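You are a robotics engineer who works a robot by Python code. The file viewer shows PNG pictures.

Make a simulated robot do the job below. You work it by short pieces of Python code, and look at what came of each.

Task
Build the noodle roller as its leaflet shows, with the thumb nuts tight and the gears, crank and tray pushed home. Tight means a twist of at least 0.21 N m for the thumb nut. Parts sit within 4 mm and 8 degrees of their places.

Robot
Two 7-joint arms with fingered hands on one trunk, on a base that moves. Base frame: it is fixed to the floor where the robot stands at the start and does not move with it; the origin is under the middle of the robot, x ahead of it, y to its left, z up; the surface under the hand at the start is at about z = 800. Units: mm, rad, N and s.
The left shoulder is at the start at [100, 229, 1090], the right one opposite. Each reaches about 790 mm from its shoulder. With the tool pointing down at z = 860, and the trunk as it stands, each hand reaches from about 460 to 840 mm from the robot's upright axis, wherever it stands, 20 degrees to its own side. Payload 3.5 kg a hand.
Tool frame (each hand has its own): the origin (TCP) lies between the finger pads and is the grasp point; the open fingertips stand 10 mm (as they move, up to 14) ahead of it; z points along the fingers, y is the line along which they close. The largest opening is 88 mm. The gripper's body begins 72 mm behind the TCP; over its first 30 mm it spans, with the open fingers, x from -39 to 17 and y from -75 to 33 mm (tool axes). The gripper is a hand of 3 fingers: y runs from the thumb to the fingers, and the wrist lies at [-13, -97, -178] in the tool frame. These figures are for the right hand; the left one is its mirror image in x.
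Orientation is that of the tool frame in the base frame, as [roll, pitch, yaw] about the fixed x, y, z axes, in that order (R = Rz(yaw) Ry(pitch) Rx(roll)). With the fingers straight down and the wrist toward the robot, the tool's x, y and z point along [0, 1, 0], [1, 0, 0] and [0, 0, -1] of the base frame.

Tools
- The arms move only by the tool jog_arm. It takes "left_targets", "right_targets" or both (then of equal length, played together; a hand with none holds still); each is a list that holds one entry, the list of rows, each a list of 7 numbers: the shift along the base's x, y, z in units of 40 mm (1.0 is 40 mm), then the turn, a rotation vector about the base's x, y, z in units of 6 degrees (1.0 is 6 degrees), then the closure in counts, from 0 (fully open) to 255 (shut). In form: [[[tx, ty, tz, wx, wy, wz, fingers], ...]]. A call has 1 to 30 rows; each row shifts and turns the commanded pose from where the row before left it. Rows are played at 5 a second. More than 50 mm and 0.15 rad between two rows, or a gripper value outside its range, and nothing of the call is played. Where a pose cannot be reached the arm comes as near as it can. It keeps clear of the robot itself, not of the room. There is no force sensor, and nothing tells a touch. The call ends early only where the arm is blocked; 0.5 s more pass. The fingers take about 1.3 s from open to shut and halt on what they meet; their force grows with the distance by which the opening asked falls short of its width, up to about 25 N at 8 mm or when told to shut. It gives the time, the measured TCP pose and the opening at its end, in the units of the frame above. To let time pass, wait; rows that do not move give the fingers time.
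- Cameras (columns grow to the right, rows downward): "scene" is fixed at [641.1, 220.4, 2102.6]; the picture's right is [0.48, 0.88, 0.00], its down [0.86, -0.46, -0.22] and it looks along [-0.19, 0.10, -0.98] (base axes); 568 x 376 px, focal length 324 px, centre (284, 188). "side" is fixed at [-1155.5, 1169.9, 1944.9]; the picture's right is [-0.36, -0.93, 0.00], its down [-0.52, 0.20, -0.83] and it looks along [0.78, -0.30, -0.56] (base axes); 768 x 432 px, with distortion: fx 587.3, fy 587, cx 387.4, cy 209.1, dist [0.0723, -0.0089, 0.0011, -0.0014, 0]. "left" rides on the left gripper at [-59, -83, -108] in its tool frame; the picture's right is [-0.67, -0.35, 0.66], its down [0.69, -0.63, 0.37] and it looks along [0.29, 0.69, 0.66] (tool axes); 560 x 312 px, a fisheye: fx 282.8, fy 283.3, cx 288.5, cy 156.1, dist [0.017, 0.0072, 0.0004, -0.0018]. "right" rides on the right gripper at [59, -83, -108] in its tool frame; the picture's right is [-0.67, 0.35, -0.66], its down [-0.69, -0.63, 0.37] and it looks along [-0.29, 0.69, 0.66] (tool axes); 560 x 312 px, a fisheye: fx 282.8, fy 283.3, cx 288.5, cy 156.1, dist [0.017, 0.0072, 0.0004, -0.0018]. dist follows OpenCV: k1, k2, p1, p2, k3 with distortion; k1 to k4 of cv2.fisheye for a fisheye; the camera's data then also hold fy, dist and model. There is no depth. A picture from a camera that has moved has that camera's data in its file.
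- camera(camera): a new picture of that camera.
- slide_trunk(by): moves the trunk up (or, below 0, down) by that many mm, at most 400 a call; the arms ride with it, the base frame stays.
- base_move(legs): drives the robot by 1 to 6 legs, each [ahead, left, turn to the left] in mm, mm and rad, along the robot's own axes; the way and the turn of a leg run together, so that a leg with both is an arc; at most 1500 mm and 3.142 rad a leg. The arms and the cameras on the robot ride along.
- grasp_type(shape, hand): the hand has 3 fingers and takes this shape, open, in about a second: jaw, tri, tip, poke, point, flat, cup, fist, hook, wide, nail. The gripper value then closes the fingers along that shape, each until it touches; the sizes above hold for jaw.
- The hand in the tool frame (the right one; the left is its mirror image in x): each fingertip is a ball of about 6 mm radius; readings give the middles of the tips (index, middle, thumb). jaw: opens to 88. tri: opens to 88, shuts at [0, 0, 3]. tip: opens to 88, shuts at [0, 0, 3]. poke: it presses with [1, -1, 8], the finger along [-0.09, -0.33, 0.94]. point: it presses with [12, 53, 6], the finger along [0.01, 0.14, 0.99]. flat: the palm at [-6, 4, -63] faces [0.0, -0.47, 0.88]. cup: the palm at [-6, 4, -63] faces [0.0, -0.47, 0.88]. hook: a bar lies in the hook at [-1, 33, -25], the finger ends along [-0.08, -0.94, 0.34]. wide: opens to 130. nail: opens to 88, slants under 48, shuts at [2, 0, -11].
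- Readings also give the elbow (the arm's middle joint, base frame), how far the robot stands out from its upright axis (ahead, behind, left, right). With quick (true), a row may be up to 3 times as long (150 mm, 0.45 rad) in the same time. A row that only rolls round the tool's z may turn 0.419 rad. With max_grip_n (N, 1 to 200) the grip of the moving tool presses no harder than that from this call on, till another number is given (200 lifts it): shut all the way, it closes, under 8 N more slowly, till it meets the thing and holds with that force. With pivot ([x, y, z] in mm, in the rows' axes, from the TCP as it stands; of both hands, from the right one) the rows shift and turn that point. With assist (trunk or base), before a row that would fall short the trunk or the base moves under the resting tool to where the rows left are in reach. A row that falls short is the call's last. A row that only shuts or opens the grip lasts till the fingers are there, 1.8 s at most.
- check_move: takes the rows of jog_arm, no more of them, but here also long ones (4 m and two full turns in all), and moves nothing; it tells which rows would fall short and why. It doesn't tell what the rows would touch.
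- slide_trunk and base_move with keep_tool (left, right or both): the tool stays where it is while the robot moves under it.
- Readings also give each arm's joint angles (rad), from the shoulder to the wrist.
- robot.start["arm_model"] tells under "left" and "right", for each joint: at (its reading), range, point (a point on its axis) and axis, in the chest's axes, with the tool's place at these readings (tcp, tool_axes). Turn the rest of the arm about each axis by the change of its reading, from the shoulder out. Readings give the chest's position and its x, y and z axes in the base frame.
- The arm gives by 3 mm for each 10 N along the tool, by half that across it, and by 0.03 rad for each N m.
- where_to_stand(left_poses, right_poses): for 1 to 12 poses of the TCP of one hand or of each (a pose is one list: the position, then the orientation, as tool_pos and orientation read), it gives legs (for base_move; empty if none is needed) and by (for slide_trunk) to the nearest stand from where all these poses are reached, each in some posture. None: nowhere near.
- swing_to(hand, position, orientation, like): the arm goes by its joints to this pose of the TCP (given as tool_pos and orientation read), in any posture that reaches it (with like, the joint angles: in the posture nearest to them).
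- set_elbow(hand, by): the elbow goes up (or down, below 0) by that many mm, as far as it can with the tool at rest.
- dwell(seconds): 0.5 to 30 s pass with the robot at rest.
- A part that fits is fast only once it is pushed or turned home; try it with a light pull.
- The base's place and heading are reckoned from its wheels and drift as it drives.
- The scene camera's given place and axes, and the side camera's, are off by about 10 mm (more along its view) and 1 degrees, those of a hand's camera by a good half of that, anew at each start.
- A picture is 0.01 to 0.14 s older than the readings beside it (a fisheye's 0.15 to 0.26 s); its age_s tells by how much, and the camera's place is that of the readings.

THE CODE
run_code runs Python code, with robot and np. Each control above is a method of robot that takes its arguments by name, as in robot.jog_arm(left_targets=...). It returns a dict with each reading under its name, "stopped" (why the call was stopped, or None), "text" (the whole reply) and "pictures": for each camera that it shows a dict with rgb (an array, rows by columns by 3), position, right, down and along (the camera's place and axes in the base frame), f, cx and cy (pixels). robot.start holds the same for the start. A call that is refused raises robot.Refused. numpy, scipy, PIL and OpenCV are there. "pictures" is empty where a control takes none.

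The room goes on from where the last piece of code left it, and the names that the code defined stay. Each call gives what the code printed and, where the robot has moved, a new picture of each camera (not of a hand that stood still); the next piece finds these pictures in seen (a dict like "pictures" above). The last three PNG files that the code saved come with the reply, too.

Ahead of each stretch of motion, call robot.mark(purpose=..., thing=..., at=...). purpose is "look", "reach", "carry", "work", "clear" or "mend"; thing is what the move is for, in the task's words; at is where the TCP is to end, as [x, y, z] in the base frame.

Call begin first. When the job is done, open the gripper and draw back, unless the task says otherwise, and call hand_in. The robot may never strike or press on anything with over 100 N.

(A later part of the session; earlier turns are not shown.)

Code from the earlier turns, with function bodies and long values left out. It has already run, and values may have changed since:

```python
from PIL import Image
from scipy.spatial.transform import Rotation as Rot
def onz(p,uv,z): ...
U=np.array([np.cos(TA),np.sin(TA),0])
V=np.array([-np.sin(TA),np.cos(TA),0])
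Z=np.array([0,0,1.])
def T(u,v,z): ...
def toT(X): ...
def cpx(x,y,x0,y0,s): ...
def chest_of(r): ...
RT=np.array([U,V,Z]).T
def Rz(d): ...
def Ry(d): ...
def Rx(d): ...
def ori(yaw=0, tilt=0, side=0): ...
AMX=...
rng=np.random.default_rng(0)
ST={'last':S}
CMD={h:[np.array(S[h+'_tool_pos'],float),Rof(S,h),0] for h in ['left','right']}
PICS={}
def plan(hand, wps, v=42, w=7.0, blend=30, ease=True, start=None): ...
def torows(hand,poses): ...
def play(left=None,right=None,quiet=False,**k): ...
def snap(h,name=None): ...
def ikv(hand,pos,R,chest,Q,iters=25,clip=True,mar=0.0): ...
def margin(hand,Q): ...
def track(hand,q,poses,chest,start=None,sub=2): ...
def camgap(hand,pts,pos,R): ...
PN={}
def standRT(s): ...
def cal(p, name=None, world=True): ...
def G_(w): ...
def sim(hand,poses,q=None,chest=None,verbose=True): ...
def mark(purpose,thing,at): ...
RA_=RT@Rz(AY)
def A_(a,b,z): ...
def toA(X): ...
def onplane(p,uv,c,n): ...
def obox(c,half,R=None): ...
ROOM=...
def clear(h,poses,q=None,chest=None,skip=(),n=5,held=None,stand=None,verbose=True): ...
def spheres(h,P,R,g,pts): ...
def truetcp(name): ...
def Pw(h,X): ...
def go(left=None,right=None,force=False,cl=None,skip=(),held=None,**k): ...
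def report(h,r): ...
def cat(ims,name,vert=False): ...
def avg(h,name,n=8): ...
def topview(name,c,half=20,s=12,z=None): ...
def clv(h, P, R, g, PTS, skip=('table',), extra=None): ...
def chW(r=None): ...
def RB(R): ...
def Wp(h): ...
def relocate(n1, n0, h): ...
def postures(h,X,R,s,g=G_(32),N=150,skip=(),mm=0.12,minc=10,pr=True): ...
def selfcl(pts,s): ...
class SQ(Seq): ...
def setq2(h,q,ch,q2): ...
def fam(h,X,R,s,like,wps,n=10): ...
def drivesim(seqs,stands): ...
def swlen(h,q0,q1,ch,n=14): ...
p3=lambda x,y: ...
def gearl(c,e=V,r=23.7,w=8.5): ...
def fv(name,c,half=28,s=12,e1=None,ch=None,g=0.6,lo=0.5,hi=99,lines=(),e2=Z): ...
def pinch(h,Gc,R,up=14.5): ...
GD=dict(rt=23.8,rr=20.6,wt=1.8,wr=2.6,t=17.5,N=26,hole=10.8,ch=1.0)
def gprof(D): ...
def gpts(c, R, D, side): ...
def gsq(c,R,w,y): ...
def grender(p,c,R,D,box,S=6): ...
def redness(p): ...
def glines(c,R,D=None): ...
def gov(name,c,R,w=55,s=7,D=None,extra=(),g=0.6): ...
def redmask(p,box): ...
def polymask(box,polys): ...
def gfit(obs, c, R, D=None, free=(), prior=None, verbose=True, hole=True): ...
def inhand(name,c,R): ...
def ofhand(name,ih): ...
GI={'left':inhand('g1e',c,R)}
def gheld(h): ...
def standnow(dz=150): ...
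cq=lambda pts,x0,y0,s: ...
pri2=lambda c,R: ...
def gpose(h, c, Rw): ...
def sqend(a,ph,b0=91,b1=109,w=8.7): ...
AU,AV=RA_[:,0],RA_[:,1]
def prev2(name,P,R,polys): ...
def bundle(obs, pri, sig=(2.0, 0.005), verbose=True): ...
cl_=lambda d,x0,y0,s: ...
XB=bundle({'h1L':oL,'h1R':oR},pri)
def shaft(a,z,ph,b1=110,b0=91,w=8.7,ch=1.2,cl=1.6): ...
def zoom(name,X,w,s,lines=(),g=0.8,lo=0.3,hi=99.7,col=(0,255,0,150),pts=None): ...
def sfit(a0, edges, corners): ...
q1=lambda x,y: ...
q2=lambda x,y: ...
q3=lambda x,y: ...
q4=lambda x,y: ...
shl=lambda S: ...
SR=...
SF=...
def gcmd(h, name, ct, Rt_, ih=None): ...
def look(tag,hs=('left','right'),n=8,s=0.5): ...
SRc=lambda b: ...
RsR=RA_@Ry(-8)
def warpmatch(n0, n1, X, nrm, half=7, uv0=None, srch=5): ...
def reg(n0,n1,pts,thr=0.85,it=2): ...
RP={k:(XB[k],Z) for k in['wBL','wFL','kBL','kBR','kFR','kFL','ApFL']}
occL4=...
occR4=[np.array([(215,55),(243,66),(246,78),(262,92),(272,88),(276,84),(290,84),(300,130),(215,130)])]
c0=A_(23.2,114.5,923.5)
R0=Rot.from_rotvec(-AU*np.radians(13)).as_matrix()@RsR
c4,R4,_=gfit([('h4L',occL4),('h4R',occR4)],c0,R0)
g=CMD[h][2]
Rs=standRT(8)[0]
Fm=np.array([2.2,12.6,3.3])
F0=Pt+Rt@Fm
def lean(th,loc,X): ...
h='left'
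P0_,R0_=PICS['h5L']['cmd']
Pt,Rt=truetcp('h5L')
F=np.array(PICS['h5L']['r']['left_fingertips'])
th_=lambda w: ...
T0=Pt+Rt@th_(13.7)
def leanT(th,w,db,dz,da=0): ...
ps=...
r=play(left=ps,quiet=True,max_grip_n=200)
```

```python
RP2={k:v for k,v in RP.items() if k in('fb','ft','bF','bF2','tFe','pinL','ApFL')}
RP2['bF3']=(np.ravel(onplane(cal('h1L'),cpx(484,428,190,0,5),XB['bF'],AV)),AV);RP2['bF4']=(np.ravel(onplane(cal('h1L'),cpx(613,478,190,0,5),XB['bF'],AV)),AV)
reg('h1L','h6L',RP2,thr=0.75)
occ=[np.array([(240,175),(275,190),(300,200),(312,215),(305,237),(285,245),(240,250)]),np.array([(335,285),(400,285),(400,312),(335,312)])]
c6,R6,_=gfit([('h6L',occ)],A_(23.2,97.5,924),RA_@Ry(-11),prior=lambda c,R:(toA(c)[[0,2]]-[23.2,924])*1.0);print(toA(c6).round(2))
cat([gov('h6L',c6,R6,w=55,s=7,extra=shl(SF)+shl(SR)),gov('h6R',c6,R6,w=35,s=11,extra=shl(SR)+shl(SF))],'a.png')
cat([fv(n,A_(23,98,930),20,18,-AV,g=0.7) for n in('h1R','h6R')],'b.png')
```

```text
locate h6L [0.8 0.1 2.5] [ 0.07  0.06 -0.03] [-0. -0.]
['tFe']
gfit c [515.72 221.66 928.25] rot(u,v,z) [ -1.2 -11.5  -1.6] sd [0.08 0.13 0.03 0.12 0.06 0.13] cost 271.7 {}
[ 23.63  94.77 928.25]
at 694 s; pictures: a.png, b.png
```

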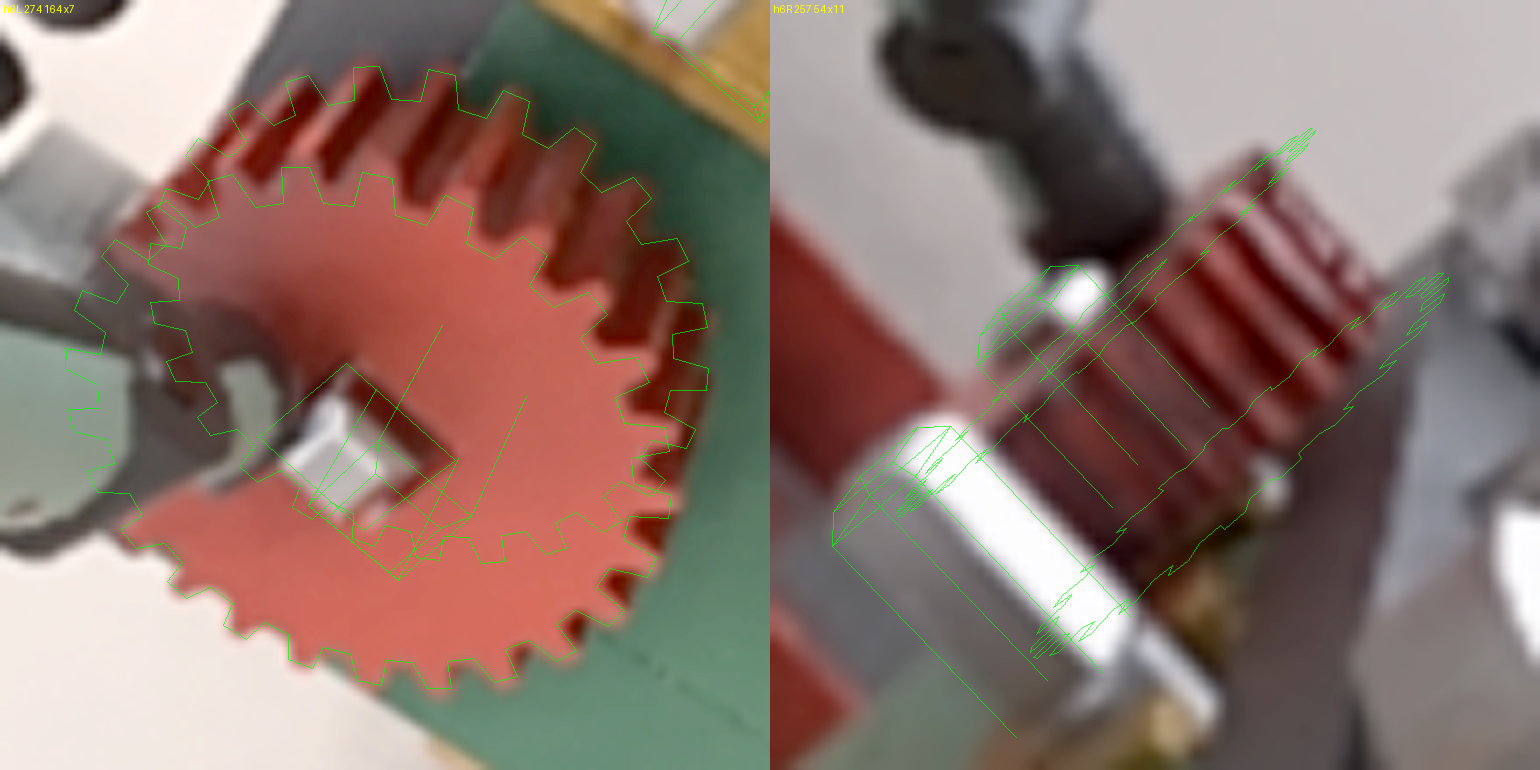

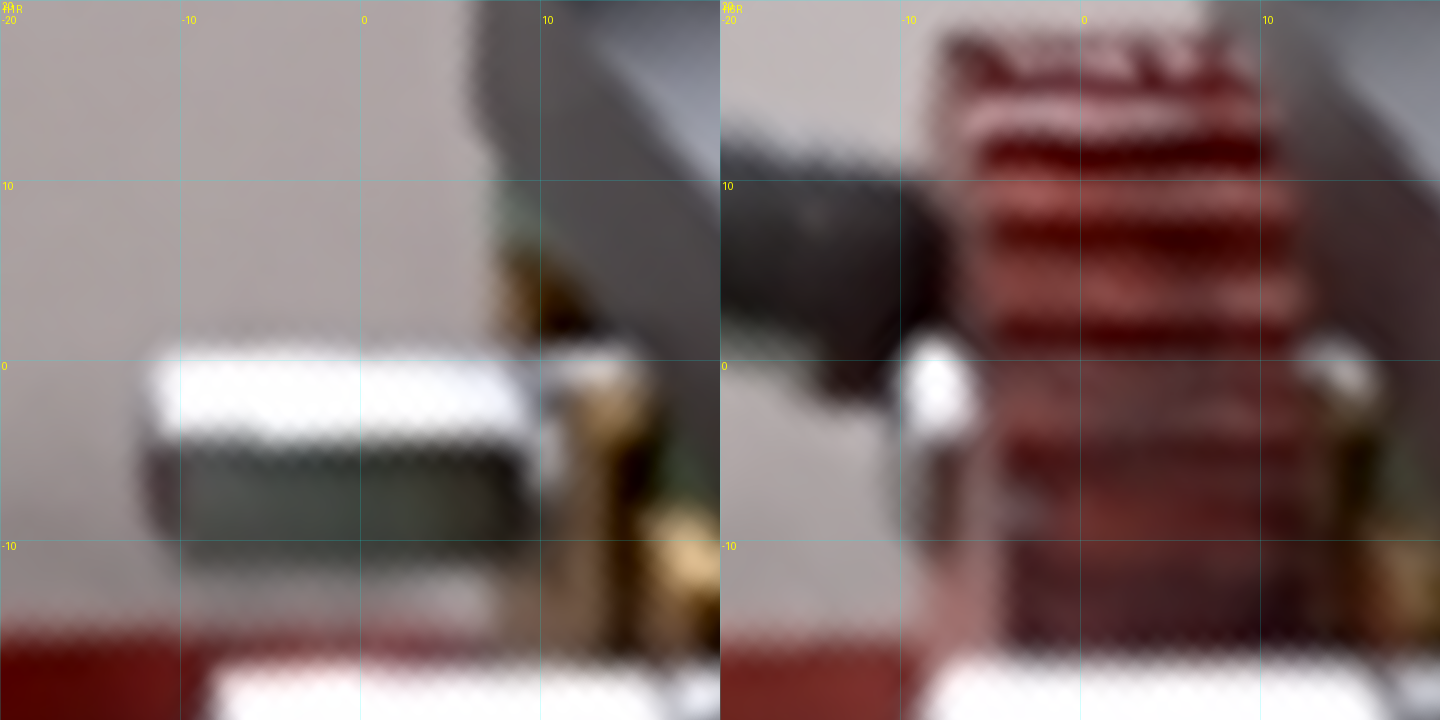

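```python
RP3={k:v for k,v in RP.items()};PN['h5L']=PN['h4L'].copy();reg('h1L','h5L',RP3,thr=0.8)
print(toT(np.ravel(onz(cal('h5L'),np.array([538,20]),816.2))),toT(np.ravel(onz(cal('h4R'),np.array([171,318]),816.2))))
cat([topview('h5L',T(357,190,816.2),32,8),topview('h4R',T(357,190,816.2),32,8),topview('h4L',T(357,190,816.2),32,8)],'a.png')
ROOM['gearR']=obox(A_(23.2,96,924),[23.5,8.2,23.5])
def insR(roll,s):
    # thumb-below axial pose rolled by 'roll' about the shaft axis; s: side tilt about the pinch line
    R0=np.c_[np.cross(Z,-AV),Z,-AV];return Rot.from_rotvec(AV*np.radians(roll)).as_matrix()@R0@Ry(s)
S8=standnow();chn=chW();out=[]
for h in('left','right'):
  for roll in(-30,-15,0,15,30,150,165,180,195,210):
    for s in(-25,0,25):
        R=insR(roll,s);X=A_(-23.2,97,924)-R[:,2]*2.7;r_=AMX[h]['rng']
        Q=rng.uniform(r_[:,0]+.2,r_[:,1]-.2,(60,7));Q,e,pts=ikv(h,X,R,chn,Q,20);m=margin(h,Q)[0];ok=(e<0.5)&(m>0.15)&(camgap(h,pts,X,R)>55)
        if not ok.any(): continue
        Q=Q[ok];pts=pts[ok];b,D,K=clv(h,X,R,G_(46),pts,('capL','frameL','nutFL','rollF','rollF2','rod-5474','pinL'));D=np.minimum(D,selfcl(pts,S8)+10)
        qn=np.array(ST['last'][h+'_joint angles']);dq=np.abs(Q-qn).max(1);i=np.argmax(np.minimum(D,40)-dq*8)
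        if D[i]>10: print(h,roll,s,round(b[0]),b[1:],round(D[i]),K[i],Q[i].round(2),toT(pts[i,3]).round(0))
```

```text
locate h5L [-0.4  1.2 -0.2] [-0.1   0.2  -0.01] [ 0.1 -0.1  0.1  0.2 -0.2  0.4 -0.2 -0.1 -0.5 -0.4  0.8 -0.1  0.4  0.5 -1.2 -0.2  0.4 -0.2 -0.1  0. ]
['kBL', 'kBR', 'kFR', 'kFL', 'ApFL', 'fb', 'bF', 'bR', 'bF2', 'tFe']
[344.73152997 186.7041829  816.2       ] [339.30529787 186.50620626 816.2       ]
left 150 -25 -2 ('gearR', 'fing') 49 ring [ 0.72  0.64 -1.12  1.6   0.11 -0.27 -2.68] [ 188.  610. 1041.]
left 150 0 -3 ('gearR', 'fing') 74 ring [ 1.21  0.74 -1.65  1.46 -0.24  0.14 -2.31] [ 264.  598. 1156.]
left 150 25 -7 ('gearR', 'fing') 90 gearR [ 1.5   0.59 -1.99  1.17 -0.25  0.65 -2.54] [ 297.  535. 1215.]
left 165 -25 5 ('gearR', 'fing') 71 ring [ 0.87  0.71 -1.24  1.64  0.66 -0.35 -2.82] [ 216.  616. 1079.]
left 165 0 5 ('gearR', 'fing') 87 ring [ 1.38  0.7  -1.87  1.38  0.    0.35 -2.28] [ 283.  574. 1193.]
left 165 25 1 ('gearR', 'fing') 83 gearR [ 1.53  0.46 -2.15  0.93 -0.13  1.03 -2.57] [ 301.  498. 1208.]
left 180 -25 13 ('gearR', 'fing') 88 nutFL [ 1.32  0.75 -1.77  1.62  0.44 -0.12 -2.08] [ 274.  592. 1184.]
left 180 0 13 ('gearR', 'fing') 95 gearR [ 1.53  0.6  -2.12  1.25  0.21  0.64 -2.26] [ 297.  537. 1221.]
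left 180 25 10 ('gearR', 'fing') 74 gearR [ 1.36  0.35 -1.85  0.56 -0.61  1.49 -2.42] [ 291.  477. 1153.]
left 195 -25 10 ('gearR', 'thumb') 86 nutFL [ 1.73  0.55 -2.33  1.52  1.13  0.36 -2.4 ] [ 301.  511. 1274.]
left 195 0 9 ('gearR', 'thumb') 89 gearR [ 1.53  0.53 -2.16  1.09  0.07  0.94 -2.05] [ 300.  518. 1214.]
left 210 -25 2 ('gearR', 'thumb') 91 nutFL [ 1.66  0.59 -2.19  1.39  0.18  0.51 -1.43] [ 300.  525. 1257.]
left 210 0 2 ('gearR', 'thumb') 85 gearR [ 1.44  0.47 -2.04  0.87 -0.21  1.26 -1.83] [ 296.  508. 1183.]
at 694 s; pictures: a.png
```

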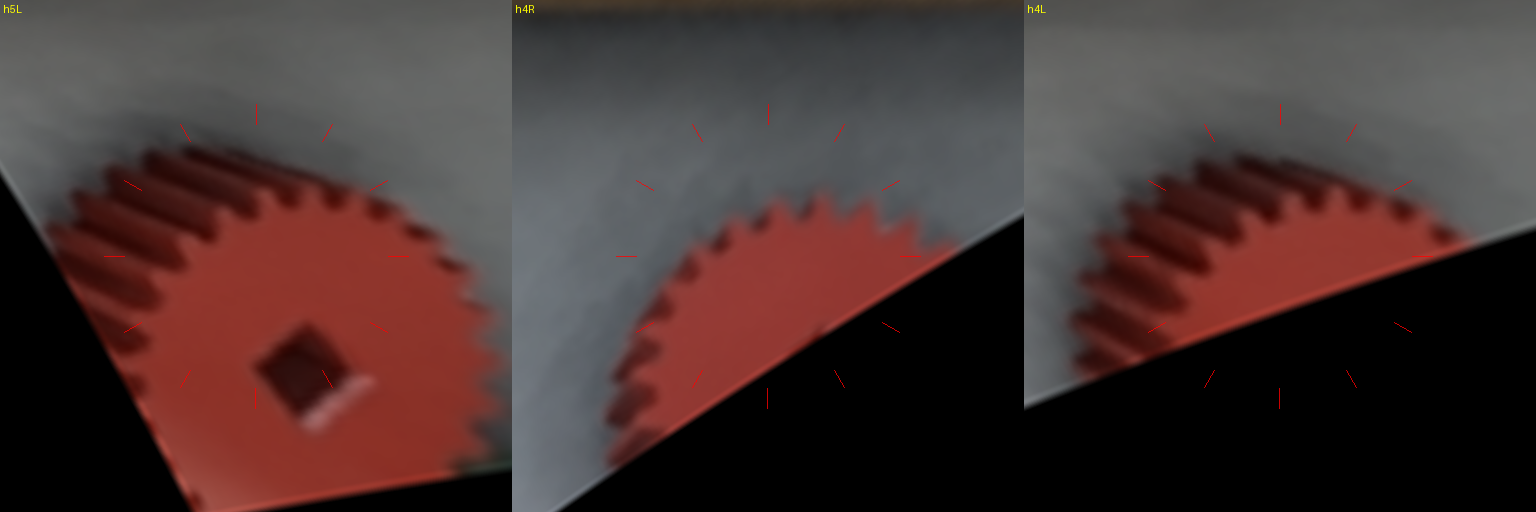

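```python
def flatR(ph): return RT@Rz(ph)@Rx(90)
best_=None
for ph in np.arange(0,14.4,3.6):
    c,R,_=gfit([('h5L',[]),('h4R',[])],T(342,183.3,808.1),flatR(ph+38),prior=lambda c,R:np.r_[(c[2]-808.1)*3,R[:2,1]*150],verbose=True)
cat([fv('h5L',T(342,183.3,816.2),12,25,-V,e2=U)],'a.png')
ROOM['gearD']=obox(T(342,183.3,808.1),[23.5,23.5,8.1])
qL=ST['last']['left_joint angles'];L=SQ('left',qL,S8,G_(58))
for s in(0,-20,20):
  for yw in(-52,):
    L=SQ('left',qL,S8,G_(58));Rgr=ori(yw)@Ry(s);Xg=T(342,183.3,808.3)-Rgr[:,2]*2.7
    L.jog([(L.P+AV*35,None),(T(400,270,905),ori(-70,15,10)),(Xg+Z*40,Rgr),(Xg,Rgr)],skip=('gearD','table','gearR','capL','nutBL','pinL','frameL','rod5474'))
    L.jog([(Xg+Z*60,Rgr),(T(370,290,930),Rgr)],skip=('gearD','table'));q0=L.q.copy()
    for roll in(173,187):
        R=insR(roll,s);X=A_(-23.2,165,924)-R[:,2]*2.7;print(s,roll);o=postures('left',X,R,S8,g=G_(46),N=120,mm=0.2,minc=30)
```

```text
gfit c [341.4  182.45 807.75] rot(u,v,z) [85.3 34.1 34.1] sd [0.04 0.06 0.05 0.04 0.07 0.04] cost 14.4 {}
gfit c [341.39 182.46 807.75] rot(u,v,z) [85.3 34.1 34.1] sd [0.04 0.06 0.05 0.04 0.07 0.04] cost 14.4 {}
gfit c [341.39 182.45 807.75] rot(u,v,z) [85.3 34.1 34.1] sd [0.04 0.06 0.05 0.04 0.07 0.04] cost 14.4 {}
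gfit c [341.39 182.46 807.75] rot(u,v,z) [85.3 34.1 34.1] sd [0.04 0.06 0.05 0.04 0.08 0.04] cost 14.4 {}
left jog n 12 marg (0.58, 2) err 0.0 cg 100 self 38 [('nutFL', (11, 'fing', 3)), ('wood', (13, 'fing', 11)), ('guard', (17, 'palm', 10))] q [ 0.43  0.18 -0.78  1.68  0.74 -1.34  0.43] elb [119. 494. 955.] tcp [342. 183. 811.]
left jog n 6 marg (0.49, 4) err 0.0 cg 99 self 42 [('guard', (17, 'palm', 0)), ('wood', (19, 'fing', 0)), ('guardf', (24, 'knuck', 0))] q [ 0.49  0.42 -0.49  2.02  1.21 -1.75  0.53] elb [145. 565. 984.] tcp [370. 290. 930.]
0 173
   [ 1.59  0.72 -2.31  1.37 -2.26 -0.71  0.79] 86 leaflet elb [ 292.  564. 1246.] m 0.25
   [ 1.09  0.87 -1.43  1.38  2.64 -0.7   1.72] 86 leaflet elb [ 241.  632. 1148.] m 0.23
   [ 0.74  0.7  -0.78  1.37  2.09 -1.1   2.13] 86 leaflet elb [ 199.  619. 1061.] m 0.77
   [ 0.61  0.51 -0.45  1.36  1.9  -1.4   2.25] 86 leaflet elb [ 177.  584. 1016.] m 0.75
   [ 0.79  0.74 -0.88  1.37 -1.53  1.02 -1.6 ] 86 leaflet elb [ 205.  626. 1075.] m 1.14
   [ 0.97  0.84 -1.22  1.38 -1.14  0.81 -1.67] 86 leaflet elb [ 228.  634. 1120.] m 1.14
   [ 0.62  0.52 -0.46  1.36 -2.02  1.38 -1.68] 86 leaflet elb [ 178.  587. 1018.] m 0.85
   [ 1.62  0.7  -2.36  1.37  0.58  0.73 -2.76] 86 leaflet elb [ 294.  557. 1250.] m 0.21
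   [ 1.17  0.88 -1.56  1.38 -0.68  0.65 -1.88] 86 leaflet elb [ 250.  628. 1164.] m 1.01
   [ 1.29  0.87 -1.76  1.38 -0.36  0.61 -2.08] 86 leaflet elb [ 262.  618. 1189.] m 0.80
   [ 1.43  0.83 -1.99  1.38  0.03  0.61 -2.35] 86 leaflet elb [ 276.  600. 1215.] m 0.57
   [ 0.56  0.36 -0.23  1.36 -2.32  1.62 -1.8 ] 81 ring elb [166. 549. 992.] m 0.54
   [ 0.54  0.28 -0.12  1.36  1.74 -1.72  2.33] 75 ring elb [162. 529. 984.] m 0.68
   [ 0.54  0.19 -0.    1.36 -2.62  1.84 -1.96] 70 ring elb [159. 507. 978.] m 0.24
   [ 0.55  0.03  0.2   1.36  1.58 -2.04  2.35] 67 ring elb [157. 466. 974.] m 0.43
0 187
   [ 1.59  0.67 -2.33  1.24 -2.37 -0.93  1.23] 69 leaflet elb [ 297.  549. 1241.] m 0.23
   [ 1.04  0.8  -1.27  1.25  2.62 -1.02  2.05] 69 leaflet elb [ 242.  619. 1129.] m 0.24
   [ 0.79  0.65 -0.76  1.24  2.23 -1.34  2.33] 69 leaflet elb [ 212.  602. 1063.] m 0.63
   [ 0.63  0.33 -0.2   1.23  1.92 -1.82  2.54] 69 leaflet elb [ 186.  538. 1004.] m 0.47
   [ 0.83  0.69 -0.85  1.24 -1.55  1.27 -1.56] 69 leaflet elb [ 218.  608. 1075.] m 1.09
   [ 0.71  0.55 -0.55  1.24 -1.91  1.5  -1.6 ] 69 leaflet elb [ 201.  584. 1038.] m 0.95
   [ 0.97  0.77 -1.13  1.25 -1.23  1.09 -1.6 ] 69 leaflet elb [ 235.  618. 1112.] m 1.18
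   [ 0.65  0.41 -0.31  1.23 -2.21  1.72 -1.69] 69 leaflet elb [ 190.  555. 1013.] m 0.65
   [ 0.63  0.26 -0.09  1.23 -2.52  1.92 -1.82] 69 leaflet elb [183. 521. 997.] m 0.34
   [ 1.28  0.82 -1.71  1.25 -0.53  0.88 -1.88] 69 leaflet elb [ 267.  606. 1181.] m 0.85
   [ 1.41  0.79 -1.95  1.25 -0.21  0.85 -2.06] 69 leaflet elb [ 279.  590. 1207.] m 0.62
left jog n 14 marg (0.64, 2) err 0.0 cg 100 self 52 [('wood', (5, 'fing', 13)), ('nutFL', (11, 'fing', 3)), ('rod-5474', (21, 'fing', 4))] q [ 0.49  0.25 -0.71  1.54  1.18 -1.24  0.32] elb [140. 511. 967.] tcp [343. 184. 811.]
left jog n 6 marg (0.67, 2) err 0.0 cg 102 self 53 [('wood', (14, 'fing', 0)), ('nutFL', (18, 'palm', 2)), ('capL', (20, 'fing', 3))] q [ 0.57  0.57 -0.52  1.84  1.58 -1.52  0.49] elb [ 165.  599. 1014.] tcp [370. 290. 930.]
-20 173
   [ 1.39  0.9  -1.97  1.65 -1.77 -0.21  0.03] 79 ring elb [ 264.  622. 1214.] m 0.60
   [ 1.24  0.94 -1.75  1.65 -2.64 -0.07  0.72] 79 ring elb [ 248.  640. 1187.] m 0.22
   [ 1.22  0.95 -1.72  1.65  0.17  0.07 -2.17] 79 ring elb [ 245.  642. 1183.] m 0.83
   [ 1.18  0.95 -1.66  1.65 -0.57  0.08 -1.46] 79 ring elb [ 240.  646. 1174.] m 0.86
   [ 1.15  0.95 -1.62  1.65  2.32 -0.09  1.99] 79 ring elb [ 237.  648. 1169.] m 0.54
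   [ 1.07  0.95 -1.51  1.65 -1.24  0.16 -0.91] 79 ring elb [ 228.  653. 1154.] m 0.86
   [ 0.57  0.71 -0.72  1.64 -1.99  0.8  -0.97] 79 ring elb [ 157.  634. 1033.] m 0.88
   [ 0.55  0.7  -0.69  1.64  1.56 -0.83  2.59] 79 ring elb [ 154.  631. 1028.] m 0.41
   [ 1.31  0.93 -1.85  1.65 -2.07 -0.12  0.23] 79 ring elb [ 255.  633. 1199.] m 0.72
   [ 1.03  0.95 -1.45  1.65  1.88 -0.2   2.4 ] 79 ring elb [ 224.  655. 1146.] m 0.60
   [ 1.27  0.94 -1.8   1.65  0.79  0.09 -2.77] 79 ring elb [ 251.  637. 1192.] m 0.24
   [ 0.41  0.46 -0.37  1.63  1.49 -1.16  2.57] 71 ring elb [125. 582. 980.] m 0.43
   [ 0.41  0.45 -0.36  1.63 -2.3   1.17 -1.21] 71 ring elb [124. 580. 979.] m 0.57
   [ 0.38 -0.16  0.27  1.63  1.27 -1.83  2.43] 52 ring elb [102. 419. 952.] m 0.24
   [ 0.35  0.15 -0.06  1.62 -2.63  1.51 -1.5 ] 51 ring elb [105. 505. 950.] m 0.23
-20 187
   [ 1.    0.92 -1.31  1.59 -1.33  0.53 -0.88] 94 ring elb [ 224.  651. 1138.] m 0.92
   [ 1.52  0.86 -2.1   1.59 -2.46 -0.31  1.06] 94 ring elb [ 276.  601. 1241.] m 0.40
   [ 1.4   0.91 -1.92  1.59 -0.03  0.27 -1.76] 94 ring elb [ 265.  620. 1219.] m 0.65
   [ 0.7   0.77 -0.82  1.58 -1.82  0.92 -0.88] 94 ring elb [ 184.  637. 1062.] m 0.93
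   [ 1.62  0.79 -2.26  1.58 -2.08 -0.41  0.82] 94 ring elb [ 286.  579. 1260.] m 0.30
   [ 1.16  0.94 -1.55  1.59 -0.99  0.39 -1.03] 94 ring elb [ 240.  644. 1171.] m 0.92
   [ 0.58  0.63 -0.59  1.57  1.71 -1.13  2.79] 94 ring elb [ 165.  615. 1025.] m 0.21
   [ 0.88  0.88 -1.12  1.59  1.95 -0.67  2.64] 94 ring elb [ 209.  650. 1110.] m 0.36
   [ 1.64  0.77 -2.31  1.58  0.93  0.44 -2.59] 94 ring elb [ 288.  572. 1265.] m 0.26
   [ 1.34  0.92 -1.81  1.59 -0.35  0.28 -1.49] 94 ring elb [ 258.  629. 1206.] m 0.75
   [ 1.49  0.87 -2.05  1.59  0.39  0.29 -2.12] 94 ring elb [ 273.  607. 1235.] m 0.52
   [ 0.52  0.52 -0.44  1.57 -2.2   1.29 -1.06] 94 ring elb [ 153.  592. 1002.] m 0.66
   [ 0.45  0.29 -0.18  1.56 -2.53  1.59 -1.27] 70 ring elb [136. 538. 970.] m 0.34
   [ 0.45 -0.03  0.17  1.56  1.42 -1.96  2.79] 60 ring elb [126. 452. 958.] m 0.21
left jog n 13 marg (0.49, 2) err 0.0 cg 100 self -6 [('guard', (-15, 'palm', 11)), ('guardf', (-6, 'palm', 12)), ('nutFL', (11, 'fing', 4))] q [ 0.35  0.1  -0.88  1.72  0.3  -1.41  0.45] elb [ 93. 471. 943.] tcp [341. 183. 811.]
left jog n 6 marg (0.39, 4) err 0.0 cg 91 self -5 [('guard', (-15, 'palm', 0)), ('guardf', (5, 'knuck', 0)), ('wood', (22, 'fing', 0))] q [ 0.35  0.22 -0.52  2.13  0.77 -1.86  0.34] elb [103. 512. 950.] tcp [370. 290. 930.]
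20 173
   [ 1.53  0.6  -2.24  1.   -2.56 -1.16  1.14] 47 leaflet elb [ 299.  534. 1216.] m 0.30
   [ 1.55 -0.16  2.33  0.99 -0.36 -2.14  1.24] 47 leaflet elb [ 279.  359. 1171.] m 0.24
   [ 0.8   0.35 -0.29  0.99 -2.35  1.92 -2.29] 47 leaflet elb [ 224.  529. 1038.] m 0.51
   [ 1.03  0.65 -1.08  1.    2.56 -1.4   1.79] 47 leaflet elb [ 254.  581. 1110.] m 0.30
   [ 0.88  0.52 -0.66  0.99  2.26 -1.66  1.97] 47 leaflet elb [ 236.  562. 1067.] m 0.60
   [ 0.8   0.38 -0.34  0.99  2.07 -1.88  2.08] 47 leaflet elb [ 225.  535. 1041.] m 0.78
   [ 0.78  0.11  0.18  0.98  1.77 -2.28  2.21] 47 leaflet elb [ 216.  474. 1021.] m 0.51
   [ 0.86 -0.07  0.59  0.99  1.53 -2.55  2.23] 47 leaflet elb [ 219.  425. 1029.] m 0.31
   [ 0.98  0.62 -0.98  1.   -1.5   1.46 -2.14] 47 leaflet elb [ 249.  578. 1099.] m 0.86
   [ 0.86  0.5  -0.61  0.99 -1.93  1.69 -2.18] 47 leaflet elb [ 234.  559. 1063.] m 0.83
   [ 1.1   0.68 -1.25  1.   -1.19  1.32 -2.18] 47 leaflet elb [ 261.  582. 1127.] m 0.82
   [ 1.22  0.7  -1.52  1.   -0.88  1.22 -2.26] 47 leaflet elb [ 273.  579. 1155.] m 0.74
   [ 1.44  0.66 -2.02  1.   -0.31  1.15 -2.5 ] 47 leaflet elb [ 292.  553. 1200.] m 0.50
   [ 1.56  0.57 -2.33  0.99  0.04  1.18 -2.69] 47 leaflet elb [ 301.  526. 1221.] m 0.24
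20 187
at 694 s; pictures: a.png
```

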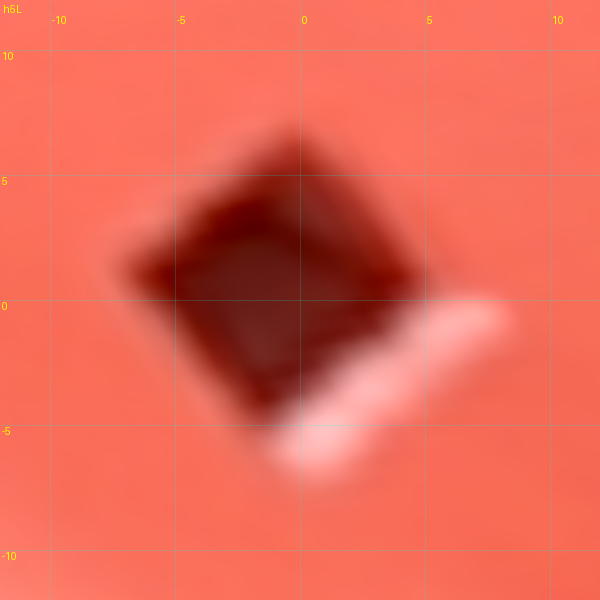

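```python
import inspect
print(ST['last']['text'])
print({h:(toT(Wp(h)[0]).round(1),CMD[h][2]) for h in CMD})
print(list(PICS.keys())[-30:])
print(ROOM.keys())
print(GI, GD, SF, SR)
print(RP.keys())
```

```text
time_s: 694.2
left_tool_pos: [399.2, 344.6, 952.7]
left_orientation: [2.249, -0.235, 0.581]
left_width: 27.9
left_shape: jaw
left_fingertips: [[-5.1, 18.5, 3.4], [9.5, 19.3, 2.8], [0.8, -20.6, 2.1]]
left_joint angles: [0.644, 0.202, -0.244, 1.154, 2.107, -1.098, -1.382]
left_elbow: [4.5, 515.7, 998.0]
right_tool_pos: [273.8, 281.4, 929.6]
right_orientation: [2.868, 0.002, 1.863]
right_width: 14.0
right_shape: jaw
right_fingertips: [[5.2, 11.3, 3.1], [-9.0, 11.7, 3.1], [0.3, -13.4, 2.2]]
right_joint angles: [1.082, 0.574, -1.433, 2.087, 0.808, -2.019, 2.382]
right_elbow: [238.8, -42.1, 1108.8]
left joints allow a turn about the tool's z of: [6.283, -0.698]
trunk travel left (down, up): [-305.0, 149.0]
robot x, y, heading: [-142.7, 193.6, 0.275]
stands out: [581.0, 254.0, 339.0, 386.0]
chest position: [-153.0, 193.0, 1230.5]
chest axes: [[0.9611, 0.2692, -0.0621], [-0.2698, 0.9629, -0.0017], [0.0593, 0.0184, 0.9981]]
{'left': (array([513.1, 220.3, 950.7]), 176.76136363636365), 'right': (array([375.5, 202. , 928.5]), 217.32954545454547)}
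['t0L', 't0R', 's6L', 's6R', 'g1a', 'g1b', 'g1c', 'g1d', 'g1e', 's7L', 's7R', 'g2a', 'g2b', 'g2d', 'g2e', 's8L', 's8R', 'x', 'h1L', 'h1R', 'h2L', 'h2R', 'h3L', 'h3R', 'h4L', 'h4R', 'h5L', 'h5R', 'h6L', 'h6R']
dict_keys(['leaflet', 'wall', 'sill', 'table', 'guard', 'mill', 'rack', 'posts', 'rackpin', 'tray', 'sieve', 'hopper', 'millbase', 'leaf2', 'wood', 'frameL', 'rod-54-74', 'rod-5474', 'rod54-74', 'rod5474', 'frameR', 'postpins', 'bowl', 'leaf2foot', 'crank', 'redcap', 'ring', 'cradle', 'cradleR', 'cradleL', 'rollF', 'rollF2', 'rollR', 'rollR2', 'capL', 'pinL', 'capR', 'pinR', 'guardf', 'nutBR', 'nutFR', 'gusR', 'gusL', 'leaffoot', 'gstand', 'nutBL', 'nutFL', 'door', 'gearR', 'gearD'])
{'left': (array([-2.15309558,  1.07138417, 17.69027904]), array([[ 0.97526886,  0.01213564,  0.2206884 ],
       [ 0.00236757, -0.9990078 ,  0.04447261],
       [ 0.22100914, -0.04285025, -0.97432993]])), 'right': (array([-4.79893411, -0.43381435, 16.80870635]), array([[ 0.96324801, -0.00981739,  0.26843415],
       [-0.01218393, -0.9999002 ,  0.00715162],
       [ 0.26833715, -0.01015937, -0.96327149]]))} {'rt': 23.5, 'rr': 20.7, 'wt': 2.1, 'wr': 3.0, 't': 16.3, 'N': 25, 'hole': 10.8, 'ch': 1.0} [-23.23459963 923.70736928  -7.36575845 111.19880069   8.51147641   6.02146728] [ 23.47567118 923.79267239  -8.15239887 108.97629992   8.70479093   6.11815946]
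dict_keys(['wBL', 'wFL', 'kBL', 'kBR', 'kFR', 'kFL', 'ApFL', 'fb', 'ft', 'bF', 'bR', 'bF2', 'tFe', 'pinL'])
at 694 s; pictures: none, as the robot has not moved
```

```python
for h in ('left','right'):
    snap(h,'k0'+h[0].upper());avg(h,'k0'+h[0].upper(),6)
Image.fromarray(np.vstack([cal('k0L')['rgb'],cal('k0R')['rgb']]).astype(np.uint8)).resize((1120,1248),Image.LANCZOS).save('a.png')
r=robot.camera(camera='side');Image.fromarray(r['pictures']['side']['rgb']).resize((1536,864),Image.LANCZOS).save('b.png')
```

```text
at 694 s; pictures: a.png, b.png
```

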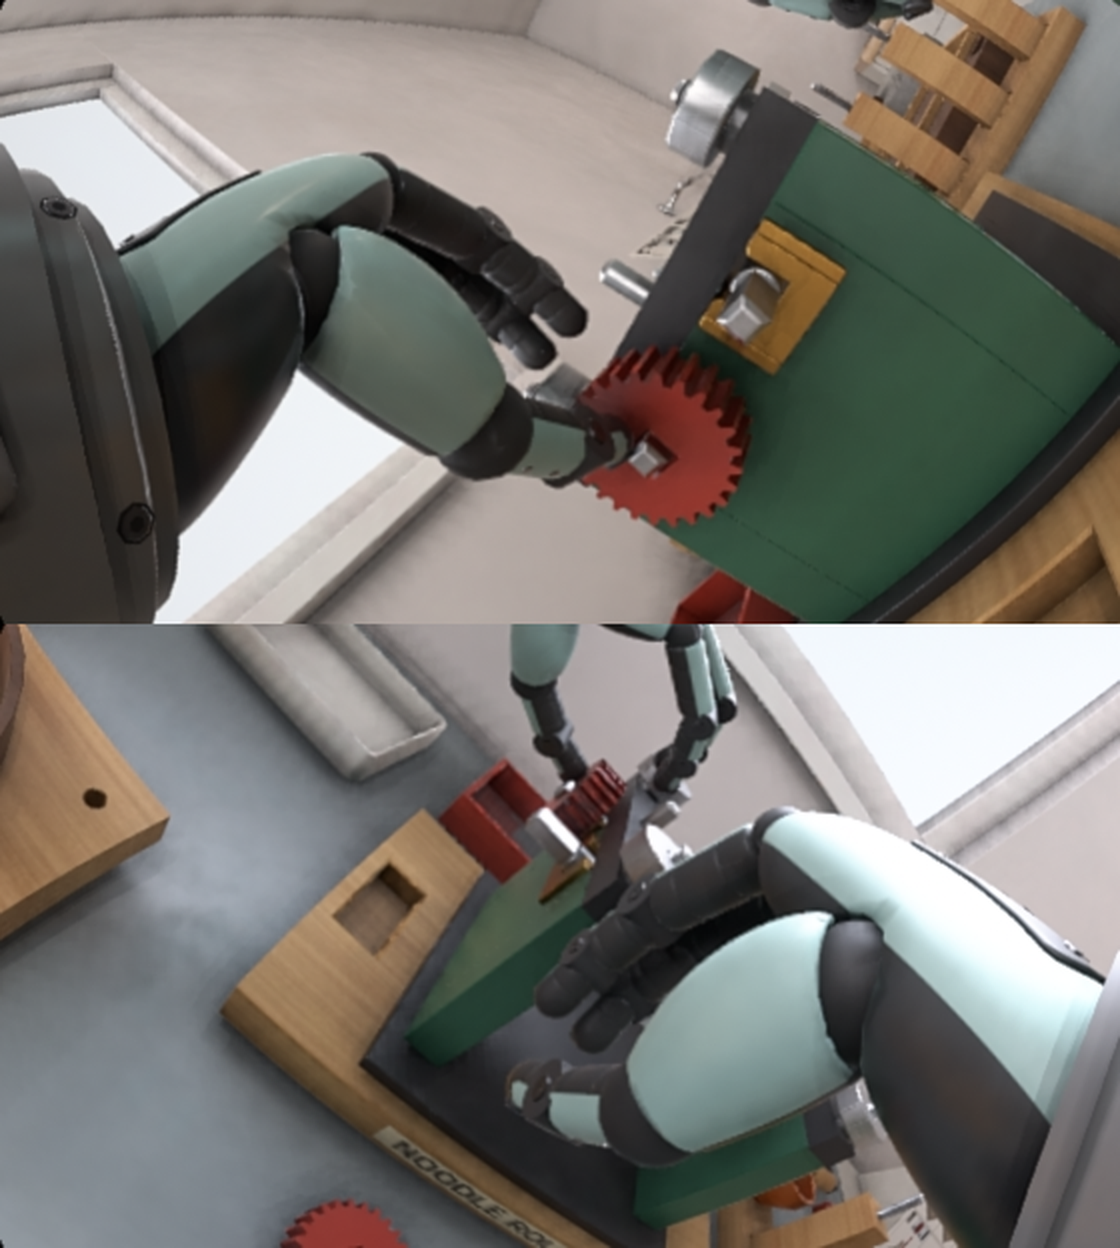

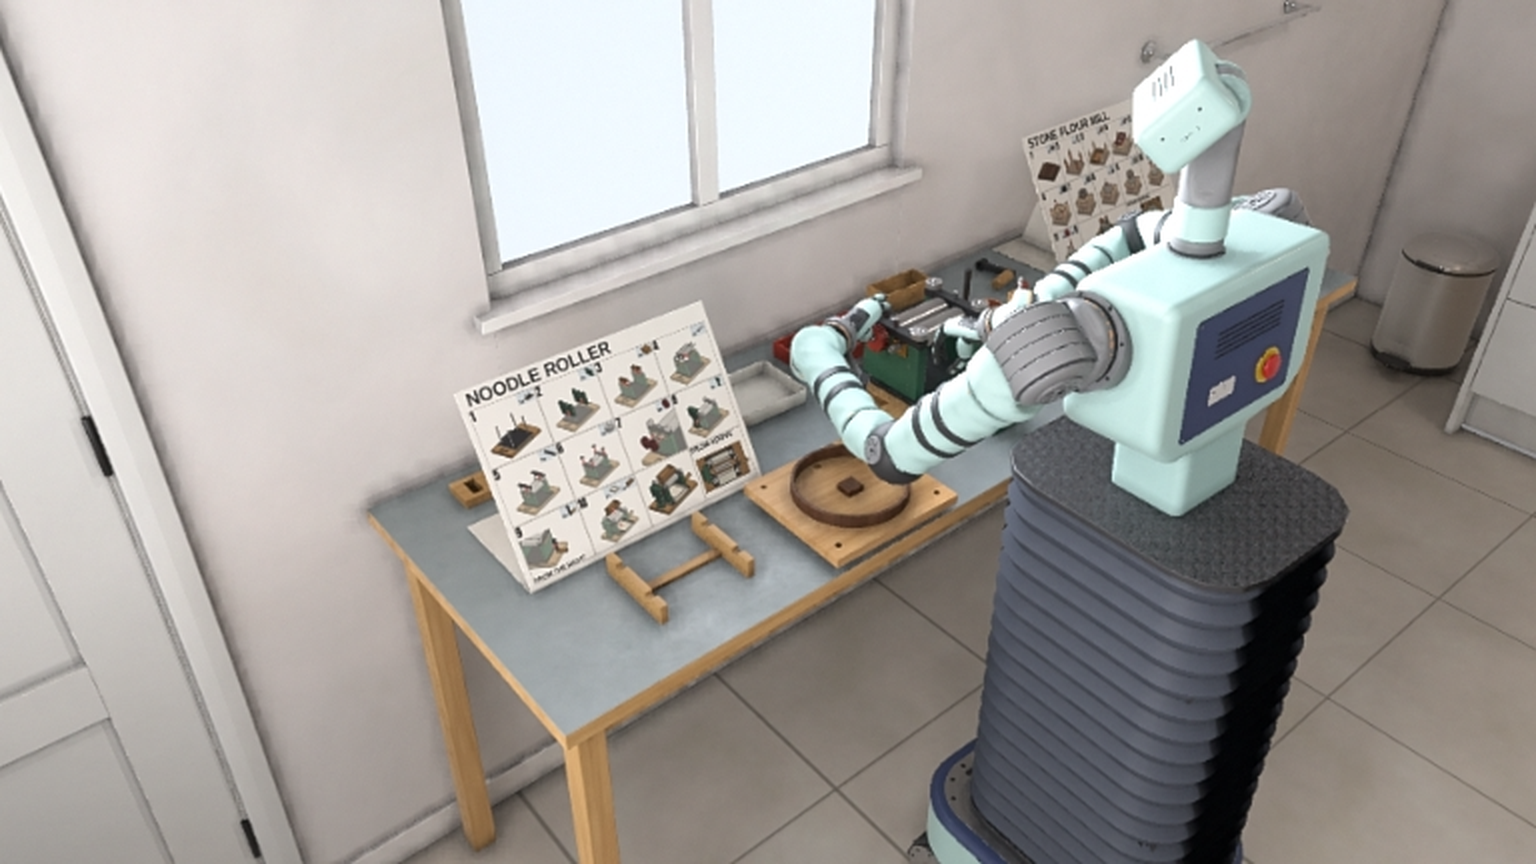

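```python
def hh(pl,pr,ql=None,qr=None,ch=None,verbose=True):
    ch=ch or chest_of(ST['last']);n=max(len(pl),len(pr));pl=list(pl)+[pl[-1]]*(n-len(pl));pr=list(pr)+[pr[-1]]*(n-len(pr))
    tl=track('left',ST['last']['left_joint angles'] if ql is None else ql,pl,ch);tr=track('right',ST['last']['right_joint angles'] if qr is None else qr,pr,ch);o=[]
    for i in range(n):
        a=spheres('left',*pl[i],tl[i][1]);b=spheres('right',*pr[i],tr[i][1]);D=np.linalg.norm(a[1][:,None]-b[1][None],axis=2)-a[2][:,None]-b[2][None];j=np.unravel_index(D.argmin(),D.shape);o.append((round(float(D.min())),a[0][j[0]],b[0][j[1]],i))
    if verbose: print('  hands',min(o))
    return o
GC=T(341.6,182.7,808)
P_,R_,g0_=CMD['left'];AVb=RB(np.eye(3))@AV
pl=plan('left',[(P_+AVb*30,None,None),(P_+AVb*50+np.array([0,0,3.]),None,G_(35)),(Pw('left',T(400,275,915)),RB(ori(-70,15,10)),G_(60)),(Pw('left',GC+Z*42),RB(ori(-52,0,0)),G_(60))],v=38,blend=25)
pr=plan('right',[(Pw('right',T(385,185,995)),RB(ori(0,5,0)),None),(Pw('right',A_(0,48,995)),RB(ori(0,0,0)),None)],v=38)
ok,ql=sim('left',pl);clear('left',pl[2:]);ok,qr=sim('right',pr);clear('right',pr);print(hh(pl,pr))
print(len(pl),len(pr))
```

```text
left ok rows 12 min margin 0.58 j2 row 11 err 0.0 camgap 99 max dq 0.25 elbow zmin 962 end elb [130. 497. 962.] q [ 0.47  0.18 -0.76  1.76  0.81 -1.49  0.52]
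  clear: [('nutFL', (14, 'fing', 5)), ('guard', (17, 'palm', 9)), ('gearR', (17, 'fing', 0)), ('frameL', (18, 'fing', 6)), ('capL', (18, 'fing', 6))]
right ok rows 6 min margin 0.40 j4 row 1 err 0.0 camgap 100 max dq 0.21 elbow zmin 1124 end elb [ 271.  -95. 1175.] q [ 1.27  0.63 -1.16  1.66  1.23 -1.65  1.77]
  clear: [('nutFL', (20, 'fing', 0)), ('rod-5474', (24, 'thumb', 3)), ('capL', (27, 'fing', 0)), ('pinL', (29, 'fing', 4)), ('frameL', (33, 'fing', 0))]
  hands (54, 'fing', 'fing', 3)
[(85, 'fing', 'fing', 0), (91, 'fing', 'fing', 1), (71, 'fing', 'fing', 2), (54, 'fing', 'fing', 3), (62, 'fing', 'thumb', 4), (73, 'fing', 'thumb', 5), (80, 'palm', 'cam', 6), (85, 'palm', 'cam', 7), (81, 'wrist', 'cam', 8), (82, 'wrist', 'cam', 9), (81, 'wrist', 'cam', 10), (84, 'wrist', 'cam', 11)]
12 6
at 694 s; pictures: none, as the robot has not moved
```

```python
pl=plan('left',[(P_+AVb*30,None,None),(P_+AVb*55+np.array([0,0,3.]),None,G_(35)),(Pw('left',T(405,285,915)),RB(ori(-70,15,10)),G_(60)),(Pw('left',GC+Z*40),RB(ori(-52,0,0)),G_(60))],v=38,blend=25)
pd=plan('left',[(Pw('left',GC+Z*3),None,None)],start=pl[-1],v=15)
ok,ql=sim('left',pl+pd);clear('left',pl[2:]+pd,skip=('gearD','table'))
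mark('mend','second gear (fallen on the table)',pl[-1][0])
r=go(left=pl,right=pr,skip=('gearR',),cl=8)
look('k1')
Image.fromarray(np.vstack([cal('k1L')['rgb'],cal('k1R')['rgb']]).astype(np.uint8)).resize((1120,1248),Image.LANCZOS).save('a.png')
```

```text
left NOT OK rows 16 min margin 0.59 j2 row 11 err 0.1 camgap 99 max dq 0.24 elbow zmin 959 end elb [122. 499. 959.] q [ 0.45  0.19 -0.8   1.66  0.74 -1.33  0.45]
  clear: [('wood', (14, 'fing', 13)), ('frameL', (16, 'fing', 6)), ('capL', (16, 'fing', 6)), ('guard', (17, 'palm', 9)), ('nutFL', (19, 'fing', 6))]
left ok rows 12 min margin 0.59 j2 row 11 err 0.0 camgap 99 max dq 0.24 elbow zmin 962 end elb [130. 498. 962.] q [ 0.48  0.18 -0.76  1.76  0.81 -1.47  0.52]
  clear: [('nutBL', (11, 'fing', 0)), ('capL', (15, 'fing', 0)), ('frameL', (16, 'fing', 8)), ('guard', (17, 'palm', 11))]
left hand would fall short: row 11, 12 (row 11: the arm would meet the other arm; short by 9.0 mm and 0.035 rad; the last pose is in reach with the trunk moved by 50.0 mm; with assist the robot looks for a place from which the rows are in reach)
Traceback (most recent call last):
  File "code442", line 5, in <module>
    r=go(left=pl,right=pr,skip=('gearR',),cl=8)
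  File "code78", line 10, in go
    if not ok and not force: raise RuntimeError('path not ok')
                             ^^^^^^^^^^^^^^^^^^^^^^^^^^^^^^^^^
RuntimeError: path not ok
at 694 s; pictures: scene, side
```

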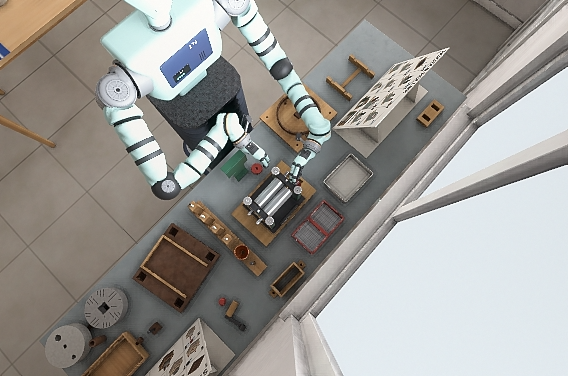

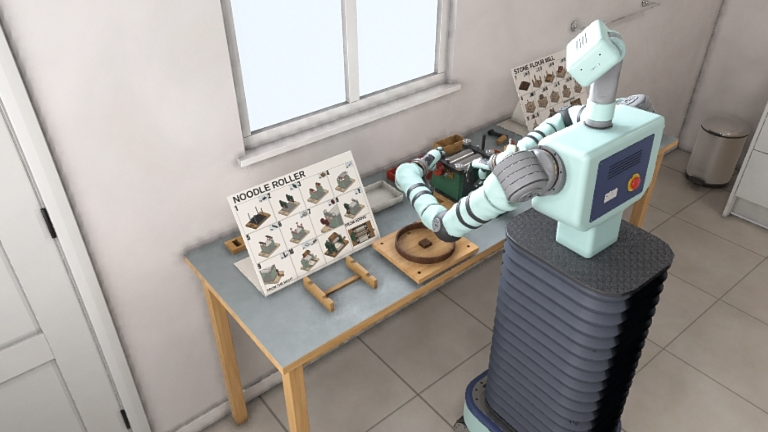

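```python
def check2(left=None,right=None):
    d={h:list(p) for h,p in (('left',left),('right',right)) if p};n=max(len(p) for p in d.values())
    for h in d: d[h]+=[d[h][-1]]*(n-len(d[h]))
    return robot.check_move(**{h+'_targets':[torows(h,d[h][:30])] for h in d})['text']
def go2(left,right,cl=8,skip=(),held={},force=False,hmin=25,**k):
    ok=True
    for h,ps_ in(('left',left),('right',right)):
        o_,_=sim(h,ps_);o=clear(h,ps_,skip=skip,held=held.get(h),n=4);ok=ok and o_ and o[0][1][0]>=cl
    ok=ok and min(hh(left,right))[0]>=hmin
    c=check2(left,right).split('\n')[0]
    if c!='every row is in reach': print(c);ok=False
    if not ok and not force: raise RuntimeError('path not ok')
    return play(left=left,right=right,**k)
r=go2(pl,pr,skip=('gearR',),cl=8)
look('k1')
def both(tag,fn='a.png'): Image.fromarray(np.vstack([cal(tag+'L')['rgb'],cal(tag+'R')['rgb']]).astype(np.uint8)).resize((1120,1248),Image.LANCZOS).save(fn)
both('k1')
```

```text
left ok rows 12 min margin 0.59 j2 row 11 err 0.0 camgap 99 max dq 0.24 elbow zmin 962 end elb [130. 498. 962.] q [ 0.48  0.18 -0.76  1.76  0.81 -1.47  0.52]
  clear: [('nutBL', (11, 'fing', 0)), ('capL', (15, 'fing', 0)), ('frameL', (16, 'fing', 8)), ('guard', (17, 'palm', 11))]
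right ok rows 6 min margin 0.40 j4 row 1 err 0.0 camgap 100 max dq 0.21 elbow zmin 1124 end elb [ 271.  -95. 1175.] q [ 1.27  0.63 -1.16  1.66  1.23 -1.65  1.77]
  clear: [('nutFL', (20, 'fing', 0)), ('rod-5474', (24, 'thumb', 3)), ('capL', (27, 'fing', 0)), ('pinL', (29, 'fing', 4))]
  hands (62, 'fing', 'fing', 3)
t 697.1 stopped None base [-142.6, 193.5, 0.274] chest [-150.0, 190.3, 1230.5]
left T [316.1 164.2 849.1] err [0.1 0.5 0.8] rot err [-0.03  0.19 -0.05] w 60.0 elb [121. 490. 964.] q [ 0.49  0.22 -0.79  1.78  0.82 -1.48  0.56]
right T [466.8 149.3 994.3] err [ 0.  -0.9 -2.2] rot err [ 0.28 -0.1   0.08] w 14.2 elb [ 234. -117. 1170.] q [ 1.26  0.63 -1.14  1.68  1.23 -1.67  1.78]
left settled [341.1 186.4 851.2] err [0.1 1.4 2.9] [ 0.05  0.01 -0.2 ]
at 698 s; pictures: scene, right, left, side, a.png
```

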